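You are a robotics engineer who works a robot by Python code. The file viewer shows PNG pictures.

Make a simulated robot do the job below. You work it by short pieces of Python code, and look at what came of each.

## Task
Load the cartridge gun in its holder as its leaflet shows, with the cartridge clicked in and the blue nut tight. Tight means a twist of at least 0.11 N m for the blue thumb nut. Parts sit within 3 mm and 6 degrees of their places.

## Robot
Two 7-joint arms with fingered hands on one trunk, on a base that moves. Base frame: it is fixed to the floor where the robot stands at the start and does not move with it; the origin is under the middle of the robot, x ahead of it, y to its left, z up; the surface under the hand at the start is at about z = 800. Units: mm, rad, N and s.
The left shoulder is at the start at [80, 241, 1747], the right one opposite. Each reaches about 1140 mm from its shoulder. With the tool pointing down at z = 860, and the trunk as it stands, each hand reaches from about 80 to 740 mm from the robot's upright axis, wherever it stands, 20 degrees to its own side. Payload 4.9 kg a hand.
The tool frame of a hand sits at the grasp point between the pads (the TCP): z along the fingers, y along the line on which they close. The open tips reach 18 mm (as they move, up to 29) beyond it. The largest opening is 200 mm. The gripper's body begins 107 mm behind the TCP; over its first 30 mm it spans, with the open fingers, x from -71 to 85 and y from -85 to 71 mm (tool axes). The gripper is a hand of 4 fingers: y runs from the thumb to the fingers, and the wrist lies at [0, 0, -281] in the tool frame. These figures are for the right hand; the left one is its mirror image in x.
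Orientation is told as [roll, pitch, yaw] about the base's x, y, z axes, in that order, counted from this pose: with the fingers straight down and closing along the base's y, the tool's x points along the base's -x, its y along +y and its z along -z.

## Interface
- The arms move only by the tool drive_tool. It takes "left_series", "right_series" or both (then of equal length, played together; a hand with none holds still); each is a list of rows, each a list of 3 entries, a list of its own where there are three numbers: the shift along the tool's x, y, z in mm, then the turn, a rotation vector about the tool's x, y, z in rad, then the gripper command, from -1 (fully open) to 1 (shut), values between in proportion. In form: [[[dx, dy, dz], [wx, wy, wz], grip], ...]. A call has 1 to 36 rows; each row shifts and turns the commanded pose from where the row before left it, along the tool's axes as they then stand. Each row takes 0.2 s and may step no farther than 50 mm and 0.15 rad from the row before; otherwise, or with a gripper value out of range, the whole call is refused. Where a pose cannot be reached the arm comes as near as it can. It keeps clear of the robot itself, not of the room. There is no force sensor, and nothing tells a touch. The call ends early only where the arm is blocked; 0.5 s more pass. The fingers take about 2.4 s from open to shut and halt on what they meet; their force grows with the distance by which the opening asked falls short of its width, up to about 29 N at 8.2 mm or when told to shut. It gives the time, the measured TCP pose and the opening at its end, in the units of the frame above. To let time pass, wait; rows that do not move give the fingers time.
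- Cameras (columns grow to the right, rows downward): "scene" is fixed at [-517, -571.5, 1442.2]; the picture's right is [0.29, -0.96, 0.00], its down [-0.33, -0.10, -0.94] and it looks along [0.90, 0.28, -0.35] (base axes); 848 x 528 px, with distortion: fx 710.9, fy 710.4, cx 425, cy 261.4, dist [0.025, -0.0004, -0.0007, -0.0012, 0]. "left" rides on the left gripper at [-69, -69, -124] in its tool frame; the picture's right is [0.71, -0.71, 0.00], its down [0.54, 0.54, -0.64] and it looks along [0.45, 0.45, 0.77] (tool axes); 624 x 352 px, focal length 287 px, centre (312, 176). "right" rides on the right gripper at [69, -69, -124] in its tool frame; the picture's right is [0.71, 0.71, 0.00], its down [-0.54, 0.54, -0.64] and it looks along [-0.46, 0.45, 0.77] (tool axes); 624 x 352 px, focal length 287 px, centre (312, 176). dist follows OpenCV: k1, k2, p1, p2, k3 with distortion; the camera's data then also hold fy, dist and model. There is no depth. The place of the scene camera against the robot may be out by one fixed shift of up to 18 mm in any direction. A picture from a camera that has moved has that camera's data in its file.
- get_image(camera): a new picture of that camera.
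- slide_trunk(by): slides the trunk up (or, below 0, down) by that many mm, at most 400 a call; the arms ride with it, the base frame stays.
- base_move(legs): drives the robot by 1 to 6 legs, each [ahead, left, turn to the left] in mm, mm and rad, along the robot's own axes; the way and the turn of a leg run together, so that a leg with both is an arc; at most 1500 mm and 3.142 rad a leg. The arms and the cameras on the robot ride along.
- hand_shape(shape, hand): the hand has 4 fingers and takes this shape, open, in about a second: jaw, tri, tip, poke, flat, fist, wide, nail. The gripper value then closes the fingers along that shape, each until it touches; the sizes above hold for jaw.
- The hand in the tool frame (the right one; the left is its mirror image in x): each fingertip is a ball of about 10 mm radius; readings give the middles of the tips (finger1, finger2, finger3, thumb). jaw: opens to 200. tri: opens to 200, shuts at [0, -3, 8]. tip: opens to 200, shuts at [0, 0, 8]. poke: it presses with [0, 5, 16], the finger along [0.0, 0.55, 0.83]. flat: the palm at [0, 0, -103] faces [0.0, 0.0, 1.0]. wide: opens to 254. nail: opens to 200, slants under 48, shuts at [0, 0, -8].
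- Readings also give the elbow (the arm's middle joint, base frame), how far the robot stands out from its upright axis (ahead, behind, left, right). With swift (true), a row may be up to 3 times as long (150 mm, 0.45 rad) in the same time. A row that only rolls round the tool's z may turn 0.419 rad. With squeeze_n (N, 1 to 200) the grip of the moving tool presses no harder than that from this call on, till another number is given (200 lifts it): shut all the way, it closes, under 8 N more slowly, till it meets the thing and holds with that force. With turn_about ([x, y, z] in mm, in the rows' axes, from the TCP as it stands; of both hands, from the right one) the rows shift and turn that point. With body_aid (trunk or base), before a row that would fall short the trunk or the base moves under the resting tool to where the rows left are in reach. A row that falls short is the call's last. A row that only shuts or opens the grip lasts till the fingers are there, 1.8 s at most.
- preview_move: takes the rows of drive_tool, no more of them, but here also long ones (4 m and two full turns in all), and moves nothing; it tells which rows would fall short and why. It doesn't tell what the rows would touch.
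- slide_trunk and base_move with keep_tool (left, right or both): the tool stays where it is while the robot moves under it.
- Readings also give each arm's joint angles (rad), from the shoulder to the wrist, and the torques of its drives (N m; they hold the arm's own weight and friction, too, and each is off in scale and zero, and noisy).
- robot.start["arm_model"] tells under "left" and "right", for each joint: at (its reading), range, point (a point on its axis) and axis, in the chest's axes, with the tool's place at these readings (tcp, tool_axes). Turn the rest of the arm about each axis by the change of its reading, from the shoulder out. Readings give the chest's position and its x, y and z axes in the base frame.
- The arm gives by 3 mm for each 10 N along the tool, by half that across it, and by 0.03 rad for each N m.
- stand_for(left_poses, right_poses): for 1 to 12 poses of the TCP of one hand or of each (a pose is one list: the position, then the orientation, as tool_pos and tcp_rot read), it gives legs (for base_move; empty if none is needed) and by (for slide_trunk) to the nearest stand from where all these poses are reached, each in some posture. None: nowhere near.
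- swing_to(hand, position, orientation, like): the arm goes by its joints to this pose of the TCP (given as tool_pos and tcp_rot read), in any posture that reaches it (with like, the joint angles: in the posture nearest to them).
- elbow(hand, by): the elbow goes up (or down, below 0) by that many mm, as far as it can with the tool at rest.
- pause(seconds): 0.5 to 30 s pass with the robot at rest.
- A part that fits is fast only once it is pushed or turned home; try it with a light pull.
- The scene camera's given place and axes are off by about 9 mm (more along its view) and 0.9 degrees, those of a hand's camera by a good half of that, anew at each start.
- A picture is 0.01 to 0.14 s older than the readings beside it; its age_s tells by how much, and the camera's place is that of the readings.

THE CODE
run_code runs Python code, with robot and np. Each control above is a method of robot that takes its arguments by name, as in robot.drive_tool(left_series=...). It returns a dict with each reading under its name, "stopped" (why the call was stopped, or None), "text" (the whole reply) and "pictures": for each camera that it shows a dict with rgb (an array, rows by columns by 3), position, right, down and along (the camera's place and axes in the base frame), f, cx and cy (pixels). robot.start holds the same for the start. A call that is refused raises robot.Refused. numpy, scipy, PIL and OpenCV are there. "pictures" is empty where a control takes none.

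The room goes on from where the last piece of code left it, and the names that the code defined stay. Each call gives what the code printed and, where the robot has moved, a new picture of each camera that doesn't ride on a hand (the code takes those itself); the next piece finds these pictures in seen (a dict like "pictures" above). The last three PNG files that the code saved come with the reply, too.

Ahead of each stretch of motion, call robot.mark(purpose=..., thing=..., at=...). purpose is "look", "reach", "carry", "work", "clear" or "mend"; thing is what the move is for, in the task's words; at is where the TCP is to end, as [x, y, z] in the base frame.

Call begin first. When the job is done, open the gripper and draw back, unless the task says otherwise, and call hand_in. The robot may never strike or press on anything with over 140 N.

Request:
begin()

```text
The code runs in /workdir/runs/start0.
t: 0.0
left_tool_pos: [587.9, 17.2, 1173.3]
left_tcp_rot: [0.004, 0.002, -0.001]
left_finger_gap: 199.8
left_shape: jaw
left_fingertips: [[-109.6, 0.3, 7.2], [-0.1, 110.0, 8.5], [110.5, 0.6, 8.4], [0.1, -110.1, 8.3]]
left_joint angles: [-0.433, 0.262, 0.026, 1.726, -0.007, -1.986, 1.977]
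left_joint torques: [-1.67, 24.08, -0.22, 12.17, -0.11, 0.03, -0.15]
left_elbow: [221.4, 177.1, 1325.2]
right_tool_pos: [475.6, -473.2, 1160.7]
right_tcp_rot: [0.003, 0.0, 0.0]
right_finger_gap: 200.2
right_shape: jaw
right_fingertips: [[109.9, 0.3, 8.6], [0.7, 109.4, 8.1], [-108.9, 0.1, 7.6], [0.8, -110.5, 7.7]]
right_joint angles: [-1.36, -0.681, 1.389, 1.967, 0.681, -1.766, -1.393]
right_joint torques: [0.04, -16.67, 9.27, 11.41, -0.07, -0.16, 0.04]
right_elbow: [60.0, -518.6, 1395.4]
trunk travel left (down, up): [-765.0, 75.0]
robot x, y, heading: [0.0, -1.0, -0.001]
stands out: [708.0, 300.0, 341.0, 605.0]
chest position: [4.6, -4.1, 1746.3]
chest axes: [[1.0, 0.0, -0.0029], [0.0, 1.0, 0.002], [0.0029, -0.002, 1.0]]
at 0 s; pictures: scene
```

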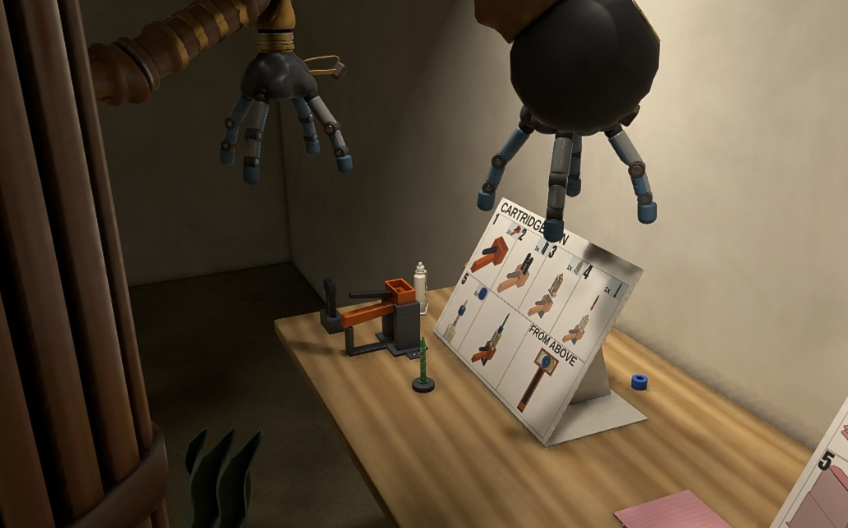

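```python
from PIL import Image
import cv2, json
print(robot.start.keys())
for k,v in robot.start.items():
    if k not in('pictures','text'): print(k,v)
print({k:{a:b for a,b in v.items() if a!='rgb'} for k,v in robot.start['pictures'].items()})
S0=robot.start['pictures']['scene']
def save(a,n,s=1,box=None):
    im=Image.fromarray(a)
    if box: im=im.crop(box)
    if s!=1: im=im.resize((int(im.width*s),int(im.height*s)),Image.LANCZOS)
    im.save(n)
L=robot.get_image(camera='left'); R=robot.get_image(camera='right')
print(L.keys(), L['text'])
L0=L['pictures']['left']; R0=R['pictures']['right']
save(L0['rgb'],'l.png',2); save(R0['rgb'],'r.png',2); save(S0['rgb'],'s.png',4,(300,180,680,460))
```

```text
dict_keys(['stopped', 'text', 't', 'left_tool_pos', 'left_tcp_rot', 'left_finger_gap', 'left_shape', 'left_fingertips', 'left_joint angles', 'left_joint torques', 'left_elbow', 'right_tool_pos', 'right_tcp_rot', 'right_finger_gap', 'right_shape', 'right_fingertips', 'right_joint angles', 'right_joint torques', 'right_elbow', 'trunk travel left (down, up)', 'robot x, y, heading', 'stands out', 'chest position', 'chest axes', 'pictures', 'arm_model'])
stopped None
t 0.0
left_tool_pos [587.9, 17.2, 1173.3]
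left_tcp_rot [0.004, 0.002, -0.001]
left_finger_gap 199.8
left_shape jaw
left_fingertips [[-109.6, 0.3, 7.2], [-0.1, 110.0, 8.5], [110.5, 0.6, 8.4], [0.1, -110.1, 8.3]]
left_joint angles [-0.433, 0.262, 0.026, 1.726, -0.007, -1.986, 1.977]
left_joint torques [-1.67, 24.08, -0.22, 12.17, -0.11, 0.03, -0.15]
left_elbow [221.4, 177.1, 1325.2]
right_tool_pos [475.6, -473.2, 1160.7]
right_tcp_rot [0.003, 0.0, 0.0]
right_finger_gap 200.2
right_shape jaw
right_fingertips [[109.9, 0.3, 8.6], [0.7, 109.4, 8.1], [-108.9, 0.1, 7.6], [0.8, -110.5, 7.7]]
right_joint angles [-1.36, -0.681, 1.389, 1.967, 0.681, -1.766, -1.393]
right_joint torques [0.04, -16.67, 9.27, 11.41, -0.07, -0.16, 0.04]
right_elbow [60.0, -518.6, 1395.4]
trunk travel left (down, up) [-765.0, 75.0]
robot x, y, heading [0.0, -1.0, -0.001]
stands out [708.0, 300.0, 341.0, 605.0]
chest position [4.6, -4.1, 1746.3]
chest axes [[1.0, 0.0, -0.0029], [0.0, 1.0, 0.002], [0.0029, -0.002, 1.0]]
arm_model {'left': {'at': [-0.43337, 0.2611, 0.02566, 1.72683, -0.00698, -1.98549, 1.97659], 'range': [[-1.8675, 1.8675], [-1.15192, 2.16421], [-2.56563, 2.56563], [0.03491, 2.56563], [-2.86234, 2.86234], [-2.00713, 2.00713], [-3.00197, 3.00197]], 'point': [[74.6, 244.7, 110.2], [74.9, 244.4, -0.1], [106.7, 229.6, -129.6], [217.6, 179.3, -421.0], [343.8, 124.8, -404.8], [579.3, 23.7, -290.3], [579.7, 23.5, -360.3]], 'axis': [[-0.0029, 0.002, 1.0], [-0.42, -0.9075, 0.0006], [-0.237, 0.1103, 0.9652], [-0.3974, -0.9176, 0.0073], [-0.8389, 0.3601, -0.4081], [-0.3948, -0.9188, 0.0009], [-0.0048, 0.003, 1.0]], 'slides': [False, False, False, False, False, False, False], 'tcp': [580.7, 22.8, -571.0], 'tool_axes': [[-1.0, 0.0, -0.0048], [0.0, 1.0, -0.003], [0.0048, -0.003, -1.0]]}, 'right': {'at': [-1.36014, -0.68033, 1.38946, 1.96751, 0.68155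, -1.76627, -1.39225], 'range': [[-1.8675, 1.8675], [-1.15192, 2.16421], [-2.56563, 2.56563], [0.03491, 2.56563], [-2.86234, 2.86234], [-2.00713, 2.00713], [-3.00197, 3.00197]], 'point': [[74.6, -237.2, 111.2], [74.9, -237.4, 0.8], [57.6, -320.2, -103.3], [58.1, -516.1, -351.0], [196.5, -517.6, -356.2], [467.2, -468.6, -300.6], [467.5, -468.8, -370.6]], 'axis': [[0.0029, -0.002, -1.0], [0.9779, -0.2092, 0.0033], [-0.1293, -0.6167, -0.7765], [0.0146, -0.7842, 0.6203], [0.9645, 0.1748, 0.1982], [0.1776, -0.9841, 0.0037], [0.0047, -0.0029, -1.0]], 'slides': [False, False, False, False, False, False, False], 'tcp': [468.5, -469.4, -581.3], 'tool_axes': [[-1.0, 0.0, -0.0047], [0.0, 1.0, -0.0029], [0.0047, -0.0029, -1.0]]}}
{'scene': {'position': array([-517. , -571.5, 1442.2]), 'right': array([ 0.2947, -0.9556,  0.    ]), 'down': array([-0.3348, -0.1033, -0.9366]), 'along': array([ 0.895 ,  0.276 , -0.3504]), 'f': 710.9, 'cx': 425.0, 'cy': 261.4, 'fy': 710.4, 'dist': array([ 0.025 , -0.0004, -0.0007, -0.0012,  0.    ]), 'model': 'radial', 'age_s': 0.095}, 'right': {'position': array([ 406.1, -544.4, 1285.1]), 'right': array([-7.076e-01,  7.066e-01,  6.000e-04]), 'down': array([0.5413, 0.5415, 0.6432]), 'along': array([ 0.4541,  0.4554, -0.7658]), 'f': 287.0, 'cx': 312.0, 'cy': 176.0, 'age_s': 0.089}, 'left': {'position': array([ 657.9,  -49.9, 1298.1]), 'right': array([-7.073e-01, -7.069e-01,  3.000e-04]), 'down': array([-0.5405,  0.5412,  0.6442]), 'along': array([-0.4556,  0.4555, -0.7649]), 'f': 287.0, 'cx': 312.0, 'cy': 176.0, 'age_s': 0.097}}
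dict_keys(['stopped', 'text', 'taken', 'pictures']) taken
at 0 s; pictures: l.png, r.png, s.png
```

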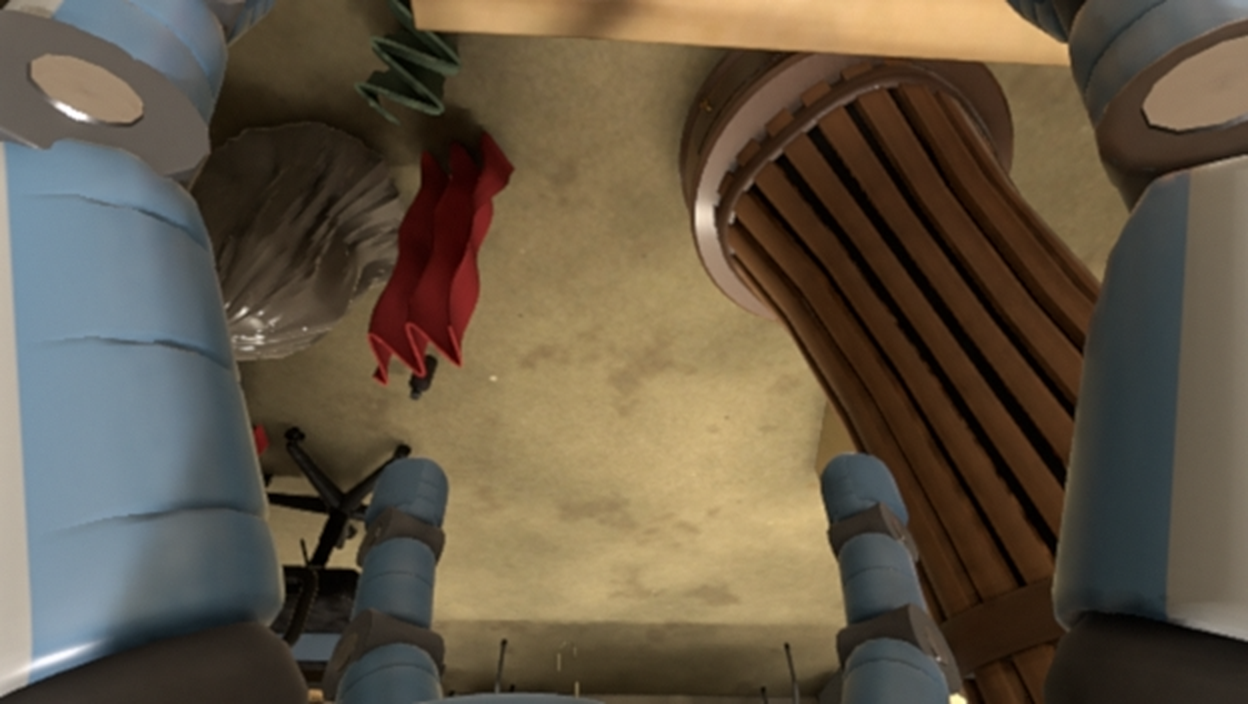

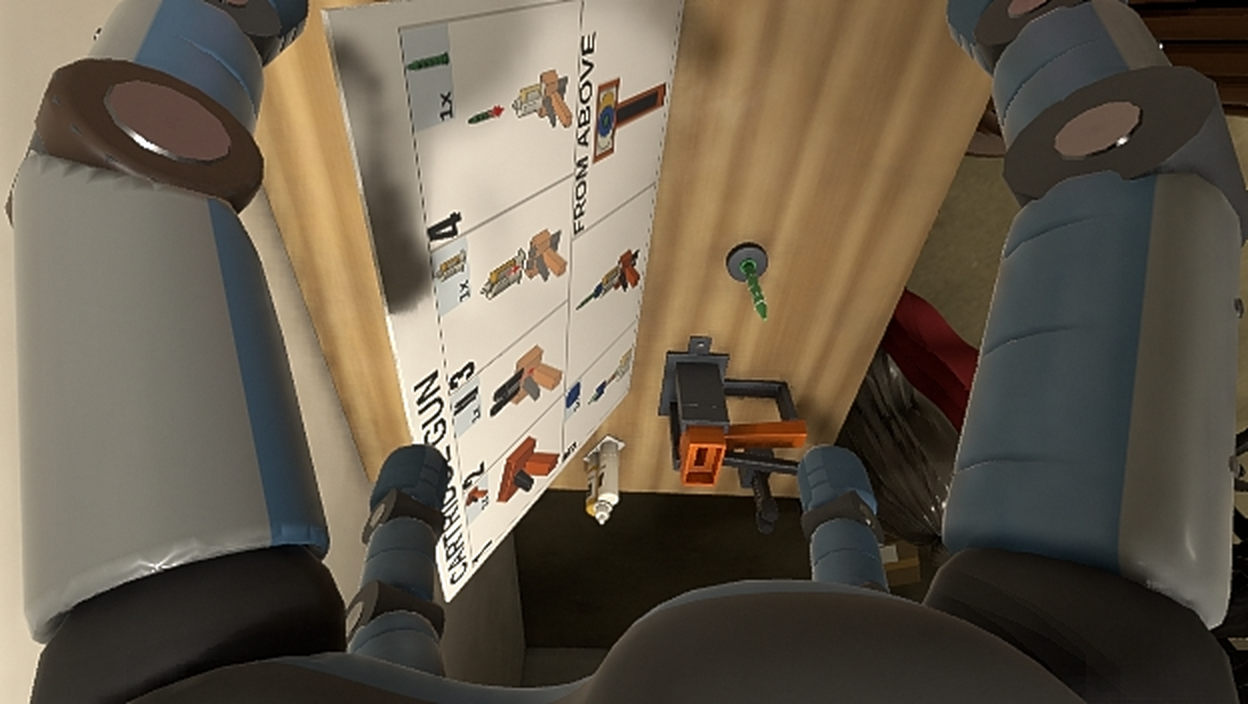

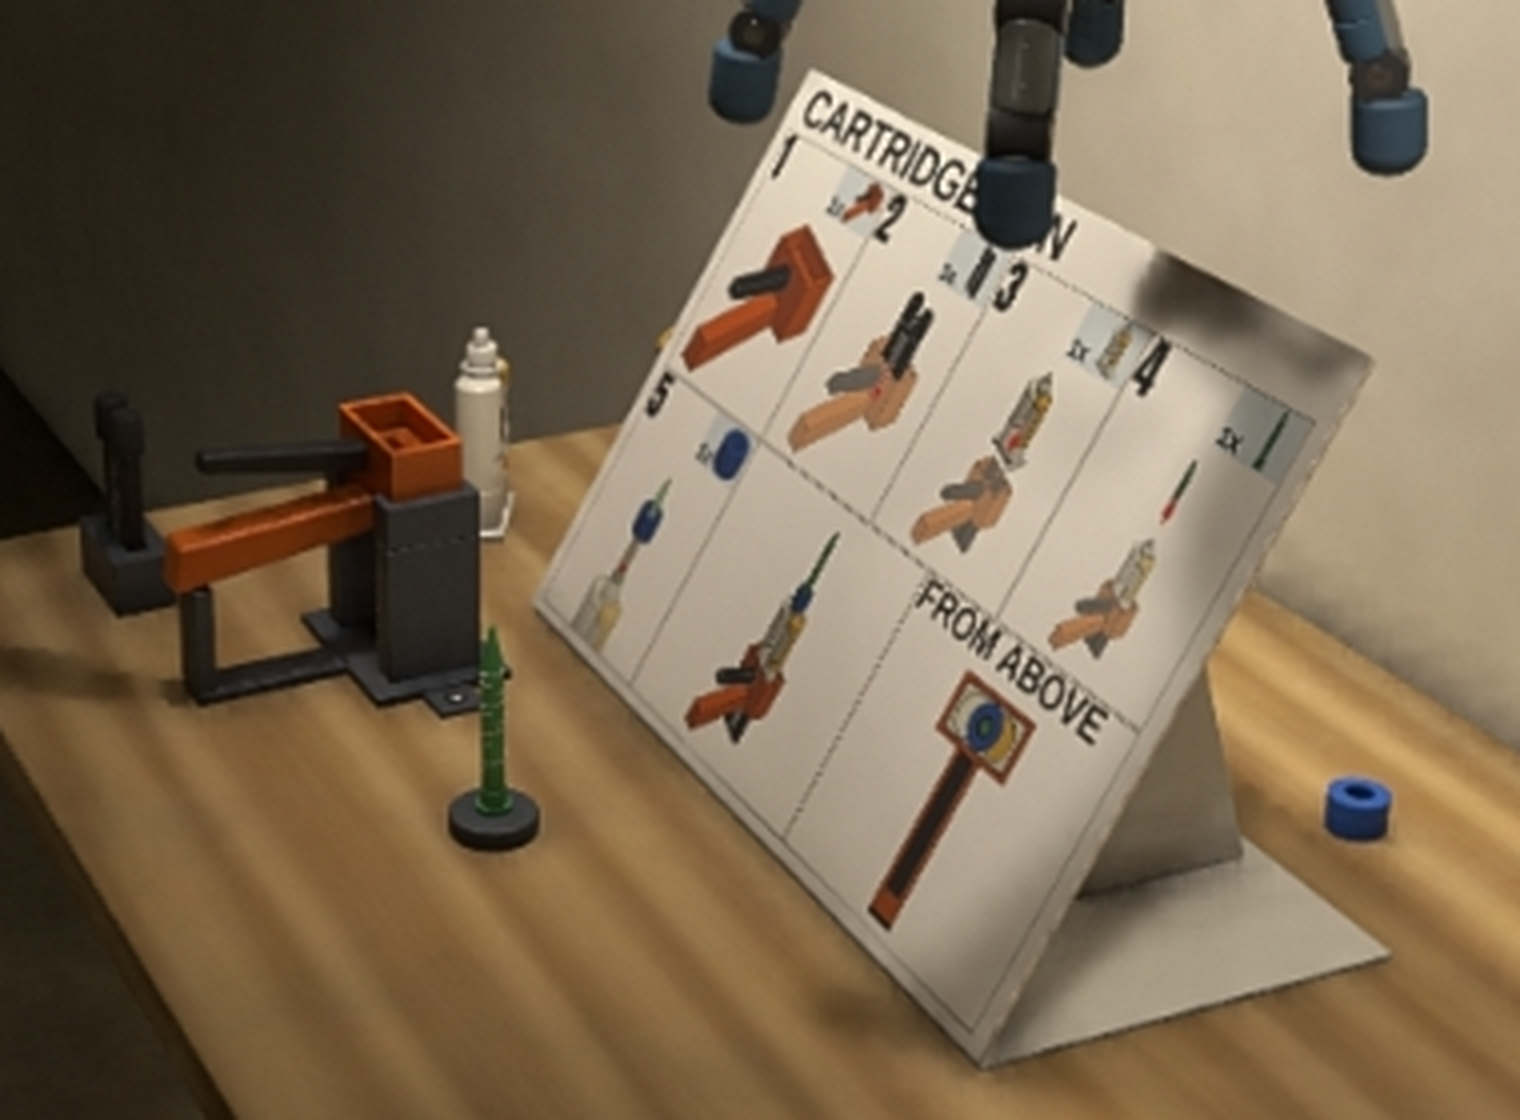

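```python
def rect(img,pts,W,H):
    M=cv2.getPerspectiveTransform(np.float32(pts),np.float32([[0,0],[W,0],[W,H],[0,H]]))
    return cv2.warpPerspective(img,M,(W,H),flags=cv2.INTER_CUBIC)
p=np.array([[810,70],[1372,360],[982,1065],[535,607]])/4+[300,180]
save(rect(S0['rgb'],p,1400,1100),'a.png')
save(S0['rgb'],'b.png',10,(310,250,480,400))
save(np.ascontiguousarray(R0['rgb'][::-1,::-1]),'c.png',6,(190,60,420,352))
```

```text
at 0 s; pictures: a.png, b.png, c.png
```

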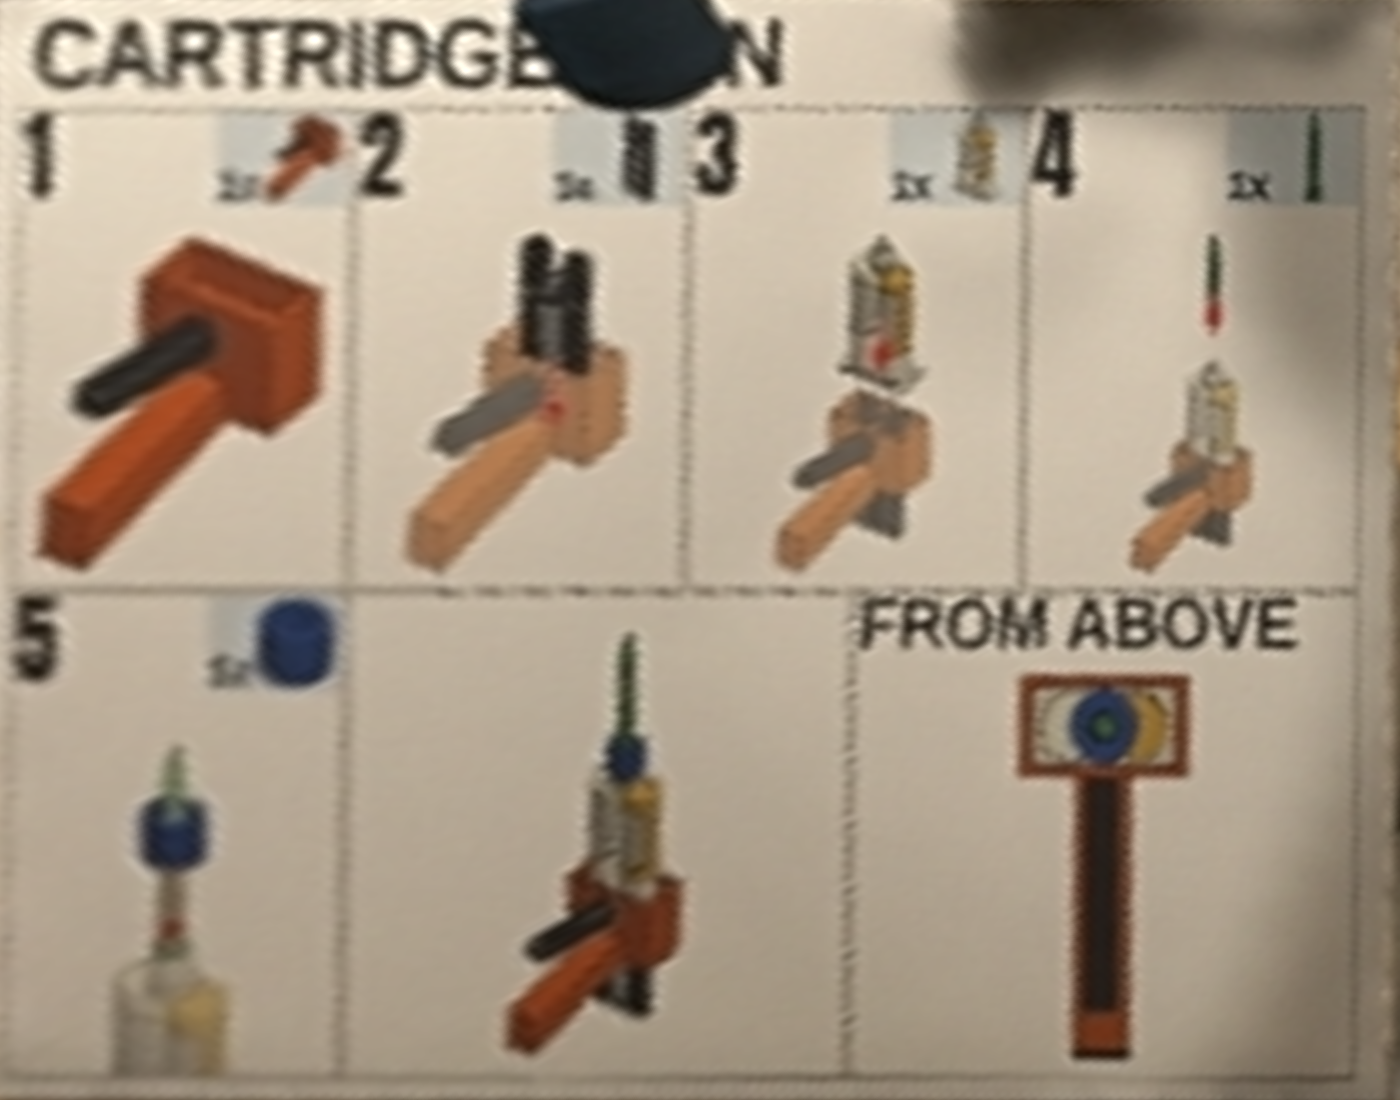

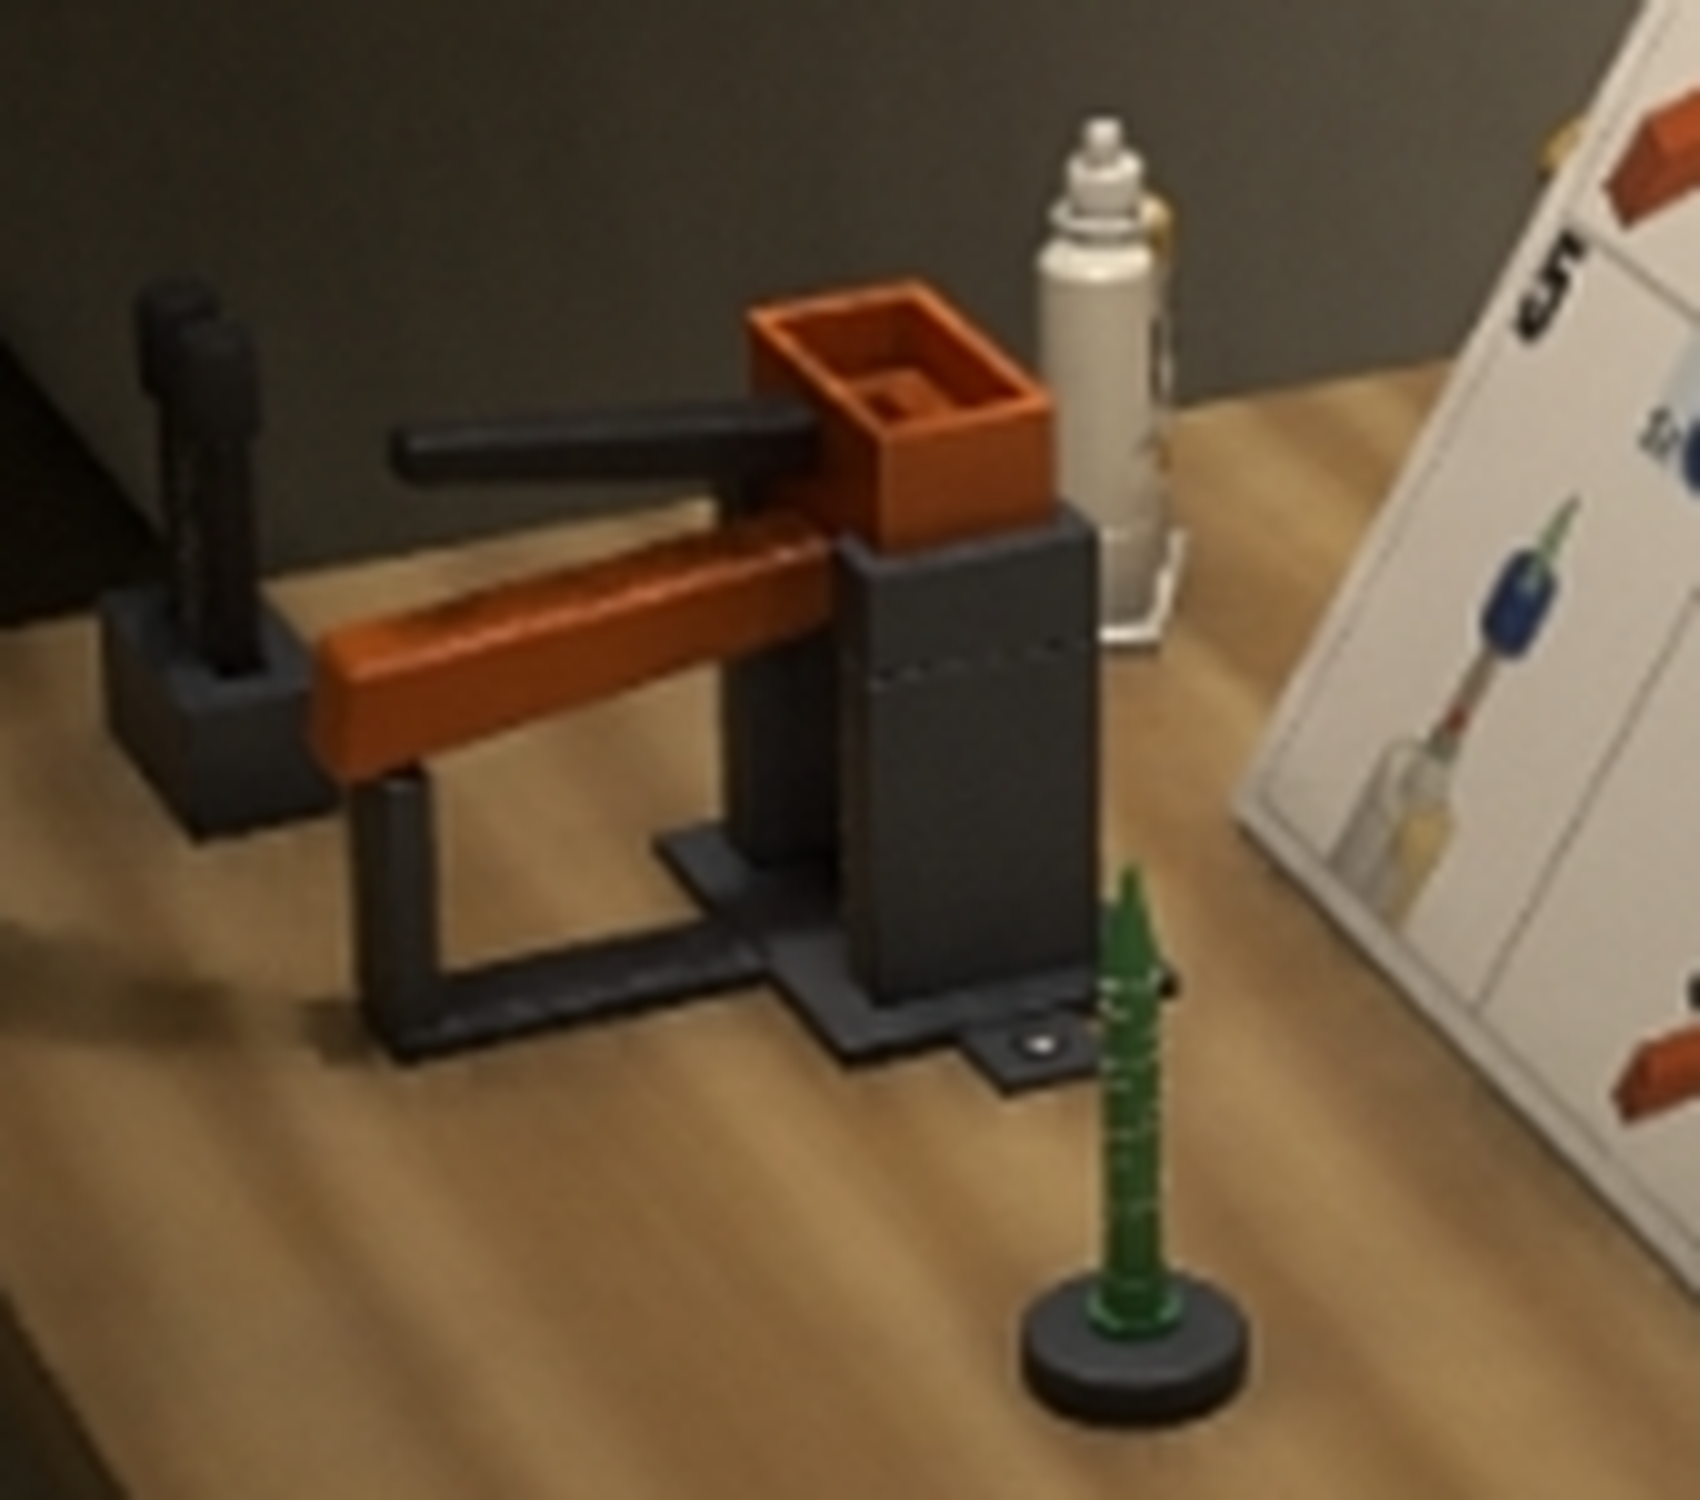

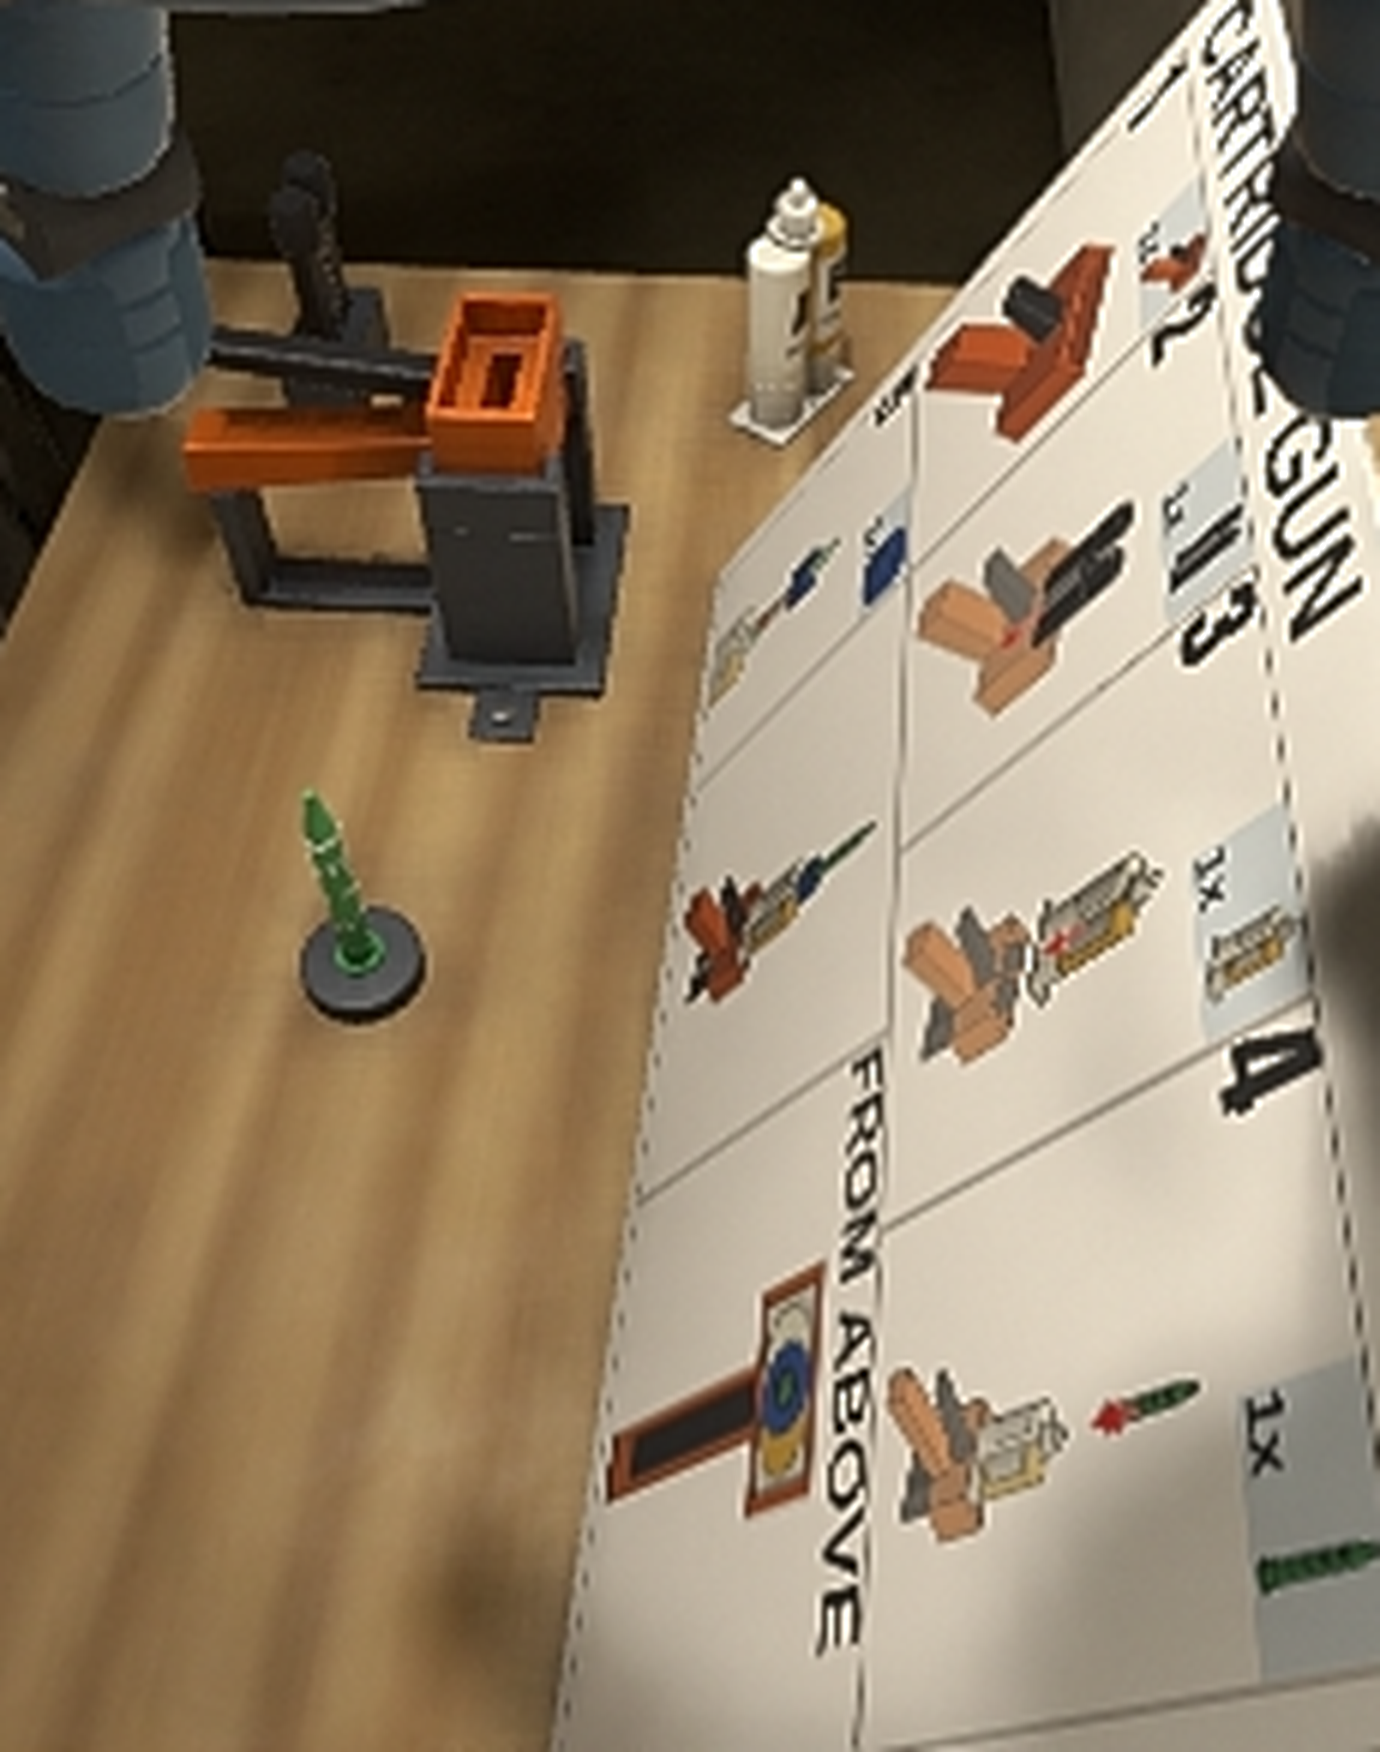

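```python
from scipy.spatial.transform import Rotation as Rot
from scipy.optimize import least_squares
np.set_printoptions(precision=2,suppress=True,linewidth=160)
def camR(c): return np.array([c['right'],c['down'],c['along']])
def ray(c,uv):
    u,v=uv
    x=(u-c['cx'])/c['f']; y=(v-c['cy'])/c.get('fy',c['f'])
    if 'dist' in c:
        K=np.array([[c['f'],0,c['cx']],[0,c['fy'],c['cy']],[0,0,1]])
        x,y=cv2.undistortPoints(np.array([[[u,v]]],float),K,np.array(c['dist']))[0,0]
    d=camR(c).T@np.array([x,y,1.]); return np.array(c['position'],float),d/np.linalg.norm(d)
def proj(c,P):
    P=np.atleast_2d(np.array(P,float)); q=(P-c['position'])@camR(c).T
    x=q[:,0]/q[:,2]; y=q[:,1]/q[:,2]
    if 'dist' in c:
        k1,k2,p1,p2,k3=c['dist']; r2=x*x+y*y; f=1+k1*r2+k2*r2**2+k3*r2**3
        x,y=x*f+2*p1*x*y+p2*(r2+2*x*x), y*f+p1*(r2+2*y*y)+2*p2*x*y
    return np.c_[c['cx']+c['f']*x,c['cy']+c.get('fy',c['f'])*y]
def onz(c,uv,z):
    o,d=ray(c,uv); return o+d*(z-o[2])/d[2]
def tri(obs):
    A=np.zeros((3,3));b=np.zeros(3);rs=[ray(c,uv) for c,uv in obs]
    for o,d in rs:
        M=np.eye(3)-np.outer(d,d);A+=M;b+=M@o
    p=np.linalg.solve(A,b)
    return p,[round(float(np.linalg.norm(np.cross(p-o,d))),1) for o,d in rs]
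sb=lambda x,y:(310+x/10,250+y/10)
rc=lambda x,y:(624-(190+x/6),352-(60+y/6))
pts={'gunNL':(sb(880,432),rc(428,418)),'gunNR':(sb(1050,398),rc(538,423)),'gunFR':(sb(918,282),rc(556,293)),'gunFL':(sb(748,312),rc(460,293)),
'noztip':(sb(1130,862),rc(308,790)),'nozbase':(sb(1135,1310),rc(360,952)),'carttip':(sb(1102,122),rc(798,182)),'screw':(sb(1040,1043),rc(502,716)),
'baseNL':(sb(848,1062),rc(415,688)),'plN':(sb(215,330),rc(297,200)),'plF':(sb(178,288),rc(308,160)),'handle':(sb(350,675),rc(187,450)),'leafBL':(sb(1235,815),rc(718,575)),
'leafTL':((300+810/4,180+70/4),(448/2,602/2)),'leafTR':((300+1372/4,180+360/4),(322/2,10/2))}
for k,(a,b) in pts.items(): print(k,*tri([(S0,a),(R0,b)]))
print('nut',onz(S0,(639.5,386),800))
for k,uv in {'lBR':(545.5,446),'lBack':(647,419),'tableFL':(275,320),'tableN':(398,527),'tableB':(810,450),'tb2':(615,327)}.items(): print(k,onz(S0,uv,800))
```

```text
gunNL [ 641.68 -164.33  915.16] [4.9, 4.9]
gunNR [ 665.91 -190.64  915.11] [5.6, 5.6]
gunFR [ 713.72 -146.49  916.44] [4.0, 4.0]
gunFL [ 692.09 -119.13  914.39] [4.8, 4.8]
noztip [ 529.31 -247.44  893.38] [2.8, 2.8]
nozbase [ 529.28 -248.26  806.49] [2.6, 2.6]
carttip [ 836.69 -146.43  905.09] [5.1, 5.1]
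screw [ 629.03 -198.99  799.89] [3.6, 3.6]
baseNL [ 615.9  -164.43  797.33] [3.1, 3.1]
plN [702.43   0.12 891.51] [5.3, 5.3]
plF [720.89  17.22 892.4 ] [4.3, 4.3]
handle [596.48 -74.18 872.71] [4.8, 4.8]
leafBL [ 734.49 -205.59  800.32] [2.5, 2.5]
leafTL [ 828.67 -320.16 1063.41] [5.6, 5.6]
leafTR [ 501.98 -590.   1066.45] [0.1, 0.1]
nut [ 637.96 -608.91  800.  ]
lBR [ 411.51 -476.95  800.  ]
lBack [ 533.94 -622.95  800.  ]
tableFL [692.64 132.53 800.  ]
tableN [ 179.8  -320.43  800.  ]
tableB [ 520.47 -856.81  800.  ]
tb2 [ 869.03 -554.91  800.  ]
at 0 s; pictures: none, as the robot has not moved
```

```python
for k,uv in {'wallcorner':(291,262),'wallbase':(325,308),'wall2':(130,288)}.items(): print(k,onz(S0,uv,0))
print('R wall',onz(R0,(522/2,650/2),0),onz(R0,(516/2,540/2),0))
print('R table back',onz(R0,(380/2,485/2),800),onz(R0,(262/2,125/2),800))
for z in(800,830,860,900):print('yellow',onz(S0,(466,265),z))
R_DOWN=np.diag([-1.,1,-1])
def rpy2R(r): return Rot.from_euler('xyz',r).as_matrix()@R_DOWN
def R2rpy(R): return Rot.from_matrix(R@R_DOWN.T).as_euler('xyz')
AM=robot.start['arm_model']
def fk(h,q,chest,cax=np.eye(3)):
    m=AM[h];R=np.eye(3);t=np.zeros(3);P=[]
    for i in range(7):
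        a=np.array(m['axis'][i]);a/=np.linalg.norm(a);p=np.array(m['point'][i])
        P.append(R@p+t)
        Ri=Rot.from_rotvec(a*(q[i]-m['at'][i])).as_matrix()
        t=t+R@(p-Ri@p);R=R@Ri
    C=np.array(cax).T
    return C@(R@np.array(m['tcp'])+t)+chest, C@R@np.array(m['tool_axes']).T, [C@p+chest for p in P]
st=robot.start
for h in('left','right'):
    p,R,P=fk(h,st[h+'_joint angles'],np.array(st['chest position']),st['chest axes']);print(p,R2rpy(R),P[3],P[5])
def ik(h,p,rpy,chest,q0,w=0.02):
    Rt=rpy2R(rpy);rg=np.array(AM[h]['range']);q0=np.clip(q0,rg[:,0]+1e-3,rg[:,1]-1e-3)
    def f(q):
        a,R,_=fk(h,q,chest);return np.r_[(a-p)/100,Rot.from_matrix(R@Rt.T).as_rotvec()*3,w*(q-q0)]
    s=least_squares(f,q0,bounds=(rg[:,0],rg[:,1]));a,R,P=fk(h,s.x,chest)
    return s.x,np.linalg.norm(a-p),P
for dz in(0,-100,-200):
    ch=np.array(st['chest position'])+[0,0,dz];print('dz',dz)
    for h in('left','right'):
        for n,p in{'pl':(712,9,885),'gunhi':(678,-155,1110),'gun':(678,-155,925),'cart':(837,-146,875),'noz':(529,-248,870),'nut':(638,-609,810)}.items():
            q,e,P=ik(h,np.array(p),[0,0,0],ch,np.array(st[h+'_joint angles']));print(h,n,q,round(e,1),P[3])
```

```text
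wallcorner [2929.23 1299.98    0.  ]
wallbase [2395.55  841.65    0.  ]
wall2 [2330.33 1922.33    0.  ]
R wall [2967.09 1273.16    0.  ] [2175.57  612.38    0.  ]
R table back [1098.2  -323.87  800.  ] [ 732.32 -641.55  800.  ]
yellow [1129.06 -173.04  800.  ]
yellow [1052.16 -191.65  830.  ]
yellow [ 975.27 -210.27  860.  ]
yellow [ 872.74 -235.09  900.  ]
[ 584.     20.04 1173.83] [-0. -0.  0.] [ 221.35  175.95 1325.17] [ 583.54   20.35 1454.53]
[ 471.24 -472.87 1162.51] [-0. -0.  0.] [  61.59 -519.71 1394.27] [ 470.88 -472.32 1443.22]
dz 0
left pl [-0.35  0.75  0.    0.19 -0.   -0.91  1.92] 17.0 [ 396.44  124.43 1449.74]
left gunhi [-0.59  0.64  0.01  0.97 -0.   -1.61  2.15] 0.0 [ 331.91   72.77 1414.58]
left gun [-0.58  0.82 -0.02  0.19  0.02 -0.96  2.16] 22.4 [ 376.25   44.36 1471.8 ]
left cart [-0.47  0.82  0.01  0.19 -0.01 -0.78  2.04] 122.1 [ 397.48   78.17 1473.51]
left noz [-0.83  0.73 -0.01  0.19  0.01 -0.89  2.4 ] 19.0 [ 303.84   -3.35 1442.81]
left nut [-0.96  0.83 -0.23  0.19  0.18 -0.61  2.6 ] 266.8 [ 276.88  -59.78 1476.52]
right pl [-0.44  0.77  0.5   0.2  -0.42 -0.9  -1.25] 21.0 [ 393.75 -116.77 1451.44]
right gunhi [-1.87 -0.25  1.57  1.81  0.25 -1.56 -1.21] 78.1 [ 152.74 -336.25 1314.23]
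right gun [-1.87 -0.16  1.57  1.45  0.16 -1.21 -1.29] 85.8 [ 141.06 -297.96 1305.8 ]
right cart [-0.19  0.8   0.56  0.19 -0.47 -0.82 -1.51] 71.2 [ 423.38 -198.08 1461.45]
right noz [-1.87 -0.23  1.57  1.26  0.24 -1.26 -1.34] 2.6 [ 149.61 -325.96 1311.59]
right nut [-1.87 -0.63  1.57  0.84  0.75 -0.81 -1.75] 90.2 [ 197.16 -482.11 1386.56]
dz -100
left pl [-0.36  0.57  0.03  0.78 -0.02 -1.36  1.91] 0.0 [ 340.48  142.17 1294.04]
left gunhi [-0.59  0.66  0.01  1.18 -0.   -1.84  2.15] 0.0 [ 336.36   69.59 1319.65]
left gun [-0.59  0.7   0.01  0.65 -0.01 -1.36  2.15] 0.1 [ 348.     61.95 1333.39]
left cart [-0.47  0.92 -0.01  0.19  0.01 -0.94  2.04] 77.0 [ 419.78   66.81 1409.84]
left noz [-0.82  0.56 -0.02  0.77  0.01 -1.33  2.4 ] 0.0 [ 265.37   41.14 1289.09]
left nut [-0.97  0.91 -0.15  0.19  0.13 -0.72  2.58] 213.5 [ 288.03  -76.75 1405.95]
right pl [-0.64  0.66  0.67  0.73 -0.4  -1.3  -1.37] 0.1 [ 335.34  -83.61 1313.42]
right gunhi [-0.69  0.5   0.76  1.61 -0.36 -1.96 -1.72] 0.0 [ 283.75 -111.71 1268.74]
right gun [-1.87 -0.2   1.57  1.65  0.2  -1.42 -1.26] 76.4 [ 146.18 -314.72 1209.02]
right cart [-1.87 -0.23  1.57  1.52  0.22 -1.07 -1.28] 177.8 [ 150.62 -329.28 1212.41]
right noz [-1.74 -0.37  1.33  1.56  0.37 -1.48 -1.19] 0.0 [ 145.64 -387.   1227.37]
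right nut [-1.87 -0.72  1.57  0.96  0.81 -1.01 -1.7 ] 49.7 [ 206.64 -513.36 1312.95]
dz -200
left pl [-0.37  0.52  0.03  1.12 -0.02 -1.64  1.91] 0.0 [ 321.2   147.91 1179.04]
left gunhi [-0.33  0.77 -0.43  1.31  0.33 -2.01  2.36] 0.1 [ 394.1   113.82 1251.6 ]
left gun [-0.59  0.64  0.01  1.   -0.   -1.65  2.15] 0.0 [ 331.42   73.11 1214.03]
left cart [-0.47  1.03 -0.    0.19  0.   -1.11  2.04] 43.4 [ 440.24   56.37 1351.79]
left noz [-0.8   0.49 -0.04  1.12  0.02 -1.62  2.41] 0.0 [ 251.87   60.13 1172.61]
left nut [-0.96  1.   -0.28  0.19  0.24 -0.84  2.59] 169.3 [ 298.91  -93.28 1340.51]
right pl [-0.75  0.61  0.7   1.08 -0.38 -1.58 -1.42] 0.0 [ 305.57  -67.32 1200.29]
right gunhi [-1.87 -0.59  1.57  2.14  0.66 -1.7  -0.93] 108.5 [ 193.33 -469.51 1177.26]
right gun [-1.87 -0.26  1.57  1.84  0.27 -1.59 -1.2 ] 79.3 [ 154.25 -341.18 1115.59]
right cart [-1.87 -0.3   1.57  1.68  0.29 -1.21 -1.24] 168.1 [ 158.48 -355.04 1119.79]
right noz [-1.72 -0.42  1.36  1.8   0.42 -1.7  -1.13] 0.0 [ 147.02 -409.34 1136.01]
right nut [-1.87 -0.83  1.57  1.1   0.89 -1.2  -1.63] 22.4 [ 216.72 -546.6  1247.41]
at 0 s; pictures: none, as the robot has not moved
```

```python
STATE=dict(robot.start); CMD={}; GRIP={'left':-1.,'right':-1.}; LOG=[]; PICS={}
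def upd(r,show=True):
    for k,v in r.items():
        if k not in('pictures','text'): STATE[k]=v
    if r.get('stopped'): print('STOPPED',r['stopped'])
    LOG.append({k:v for k,v in r.items() if k!='pictures'})
    return r
def meas(h): return np.array(STATE[h+'_tool_pos'],float),rpy2R(STATE[h+'_tcp_rot'])
def sync(h): CMD[h]=meas(h)
def show(h):
    print(h,'t',STATE['t'],'pos',STATE[h+'_tool_pos'],'rot',STATE[h+'_tcp_rot'],'gap',STATE[h+'_finger_gap'],'\n  tips',STATE[h+'_fingertips'],'\n  q',STATE[h+'_joint angles'],'tq',STATE[h+'_joint torques'],'elbow',STATE[h+'_elbow'],'chest',STATE['chest position'])
    if h in CMD: print('  cmd',CMD[h][0],np.round(R2rpy(CMD[h][1]),4).tolist())
def snap(h,name=None):
    c=robot.get_image(camera=h)['pictures'][h]
    if h!='scene': c['tcp']=meas(h); c['tips']=np.array(STATE[h+'_fingertips']); c['hand']=h
    if name: PICS[name]=c
    return c
g_of=lambda gap:1-gap/100.
def rows_from(h,poses):
    p,R=CMD[h];rows=[]
    for (p2,R2,g) in poses:
        rows.append([(R.T@(p2-p)).tolist(),Rot.from_matrix(R.T@R2).as_rotvec().tolist(),float(np.clip(g,-1,1))]);p,R=p2,R2
    return rows
def path(h,wps,yaw=None,gap=None,n=None,v=35,w=0.13,rp=(0,0),yaw0=None,ease=True,smooth=0):
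    """poses through waypoints (corners rounded), yaw in deg (unwrapped), tool down"""
    p0,R0_=CMD[h];e0=R2rpy(R0_);y0=YAW[h] if yaw0 is None else yaw0
    y0r=np.radians(y0); y0r+= (e0[2]-y0r+np.pi)%(2*np.pi)-np.pi
    y1=y0r if yaw is None else np.radians(yaw)
    P=np.array([p0]+[np.array(x,float) for x in wps])
    for _ in range(smooth):
        Q=[P[0]]
        for i in range(len(P)-1):
            if i>0:Q.append(.75*P[i]+.25*P[i+1])
            if i<len(P)-2:Q.append(.25*P[i]+.75*P[i+1])
        P=np.array(Q+[P[-1]])
    s=np.r_[0,np.cumsum(np.linalg.norm(np.diff(P,axis=0),axis=1)+1e-9)]
    k=1.3 if ease else 1
    if n is None:n=max(1,int(np.ceil(k*max(s[-1]/v,abs(y1-y0r)/w))))
    g0=GRIP[h];g1=g0 if gap is None else g_of(gap);out=[]
    for i in range(1,n+1):
        u=i/n
        if ease:u=0.4*u+0.6*(3*u*u-2*u**3)
        p=np.array([np.interp(u*s[-1],s,P[:,j]) for j in range(3)])
        out.append((p,rpy2R([e0[0]+(rp[0]-e0[0])*u,e0[1]+(rp[1]-e0[1])*u,y0r+(y1-y0r)*u]),g0+(g1-g0)*u))
    return out
YAW={'left':0.,'right':0.}
def play(left=None,right=None,preview=False,**kw):
    a={h+'_series':rows_from(h,P) for h,P in(('left',left),('right',right)) if P}
    if preview:
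        r=robot.preview_move(**a);print(r['text']);return r
    r=upd(robot.drive_tool(**a,**kw))
    for h,P in(('left',left),('right',right)):
        if P:
            for (p,R,g) in P:
                YAW[h]+=(np.degrees(R2rpy(R)[2])-YAW[h]+180)%360-180
            CMD[h]=P[-1][:2];GRIP[h]=P[-1][2];show(h)
    return r
robot.mark(purpose='reach',thing='plunger',at=[712,9,885])
r=upd(robot.slide_trunk(by=-170,keep_tool='right'));print(r['text'])
sync('left');sync('right')
L1=snap('left','L1');R1=snap('right','R1');save(L1['rgb'],'l.png',2)
```

```text
t: 3.0
left_tool_pos: [586.9, 19.3, 1002.7]
left_tcp_rot: [0.004, 0.002, -0.001]
left_finger_gap: 199.8
left_shape: jaw
left_fingertips: [[-109.6, 0.3, 7.2], [-0.1, 110.0, 8.5], [110.5, 0.6, 8.4], [0.1, -110.1, 8.3]]
left_joint angles: [-0.428, 0.26, 0.017, 1.723, -0.005, -1.983, 1.977]
left_joint torques: [-1.41, 23.74, 0.16, 12.1, -0.06, 0.1, -0.17]
left_elbow: [220.2, 177.2, 1160.1]
right_tool_pos: [475.6, -474.7, 1162.3]
right_tcp_rot: [0.003, 0.0, 0.0]
right_finger_gap: 200.2
right_shape: jaw
right_fingertips: [[109.9, 0.3, 8.6], [0.7, 109.4, 8.1], [-108.9, 0.1, 7.6], [0.8, -110.5, 7.7]]
right_joint angles: [-1.517, -0.852, 1.662, 2.176, 0.979, -2.016, -1.19]
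right_joint torques: [0.49, -20.82, 10.27, 8.12, -0.11, -0.04, -0.02]
right_elbow: [100.4, -586.5, 1288.9]
trunk travel left (down, up): [-595.0, 245.0]
robot x, y, heading: [0.0, -1.0, -0.001]
stands out: [708.0, 300.0, 341.0, 674.0]
chest position: [4.9, -4.1, 1581.2]
chest axes: [[1.0, 0.0, -0.003], [0.0, 1.0, 0.0022], [0.003, -0.0022, 1.0]]
at 3 s; pictures: scene, l.png
```

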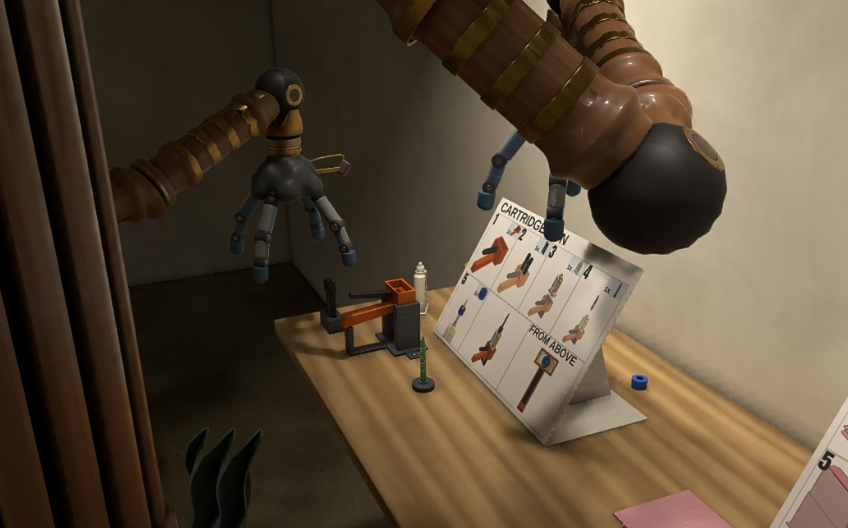

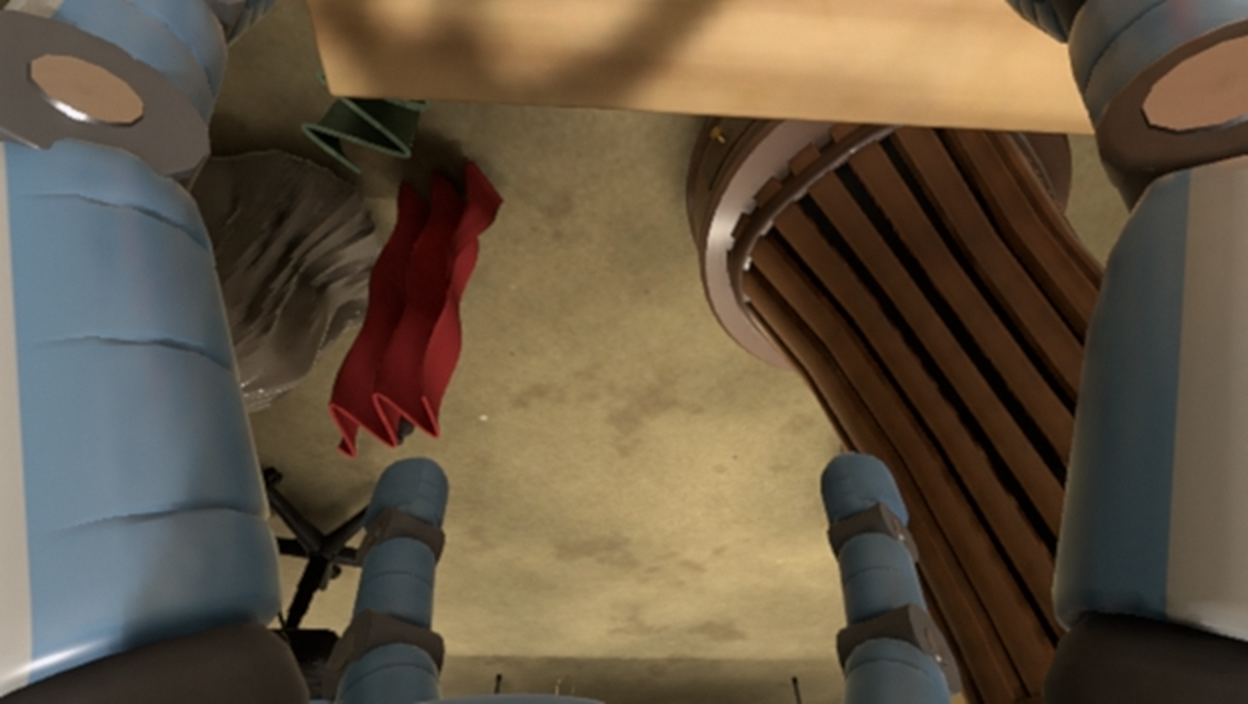

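```python
P=path('left',[(655,13,995)],yaw=-80,gap=190)
play(left=P,preview=True)
play(left=P);L2=snap('left','L2')
P=path('left',[(712,9,965)],yaw=-137,gap=160)
play(left=P);L3=snap('left','L3')
def view(c,n,s=2,box=None):
    a=c['rgb']
    if 'hand' in c: a=np.ascontiguousarray(a[::-1,::-1])
    save(a,n,s,box)
view(L2,'a.png',2.5);view(L3,'b.png',2.5)
```

```text
every row is in reach
left fingertips at the last pose, as now bent (base frame): [[674.0, -95.0, 988.0], [763.0, 32.0, 988.0], [635.0, 121.0, 987.0], [546.0, -6.0, 988.0]]
left t 7.0 pos [655.5, 12.9, 995.6] rot [0.0, 0.0, -1.395] gap 189.5 
  tips [[-104.6, -0.2, 8.6], [0.7, 104.6, 7.5], [104.2, 0.0, 8.0], [-0.1, -103.2, 8.4]] 
  q [-0.239, 0.4, -0.187, 1.51, 0.077, -1.897, 0.613] tq [-0.81, 27.42, 1.16, 12.14, -0.19, -0.12, -0.18] elbow [283.5, 182.8, 1182.2] chest [5.4, -4.1, 1581.2]
  cmd [655.  13. 995.] [0.0, 0.0, -1.3963]
left t 9.6 pos [710.5, 11.1, 966.3] rot [-0.001, -0.003, -2.393] gap 161.6 
  tips [[-90.5, 0.3, 8.5], [0.2, 89.3, 8.0], [90.1, 0.3, 7.6], [0.6, -89.8, 8.3]] 
  q [-0.124, 0.531, -0.361, 1.257, 0.185, -1.751, -0.349] tq [-2.02, 30.88, 2.64, 12.35, -0.25, -0.16, -0.15] elbow [335.3, 195.9, 1214.9] chest [5.2, -2.6, 1579.5]
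  cmd [712.   9. 965.] [0.0, 0.0, -2.3911]
at 10 s; pictures: scene, a.png, b.png
```

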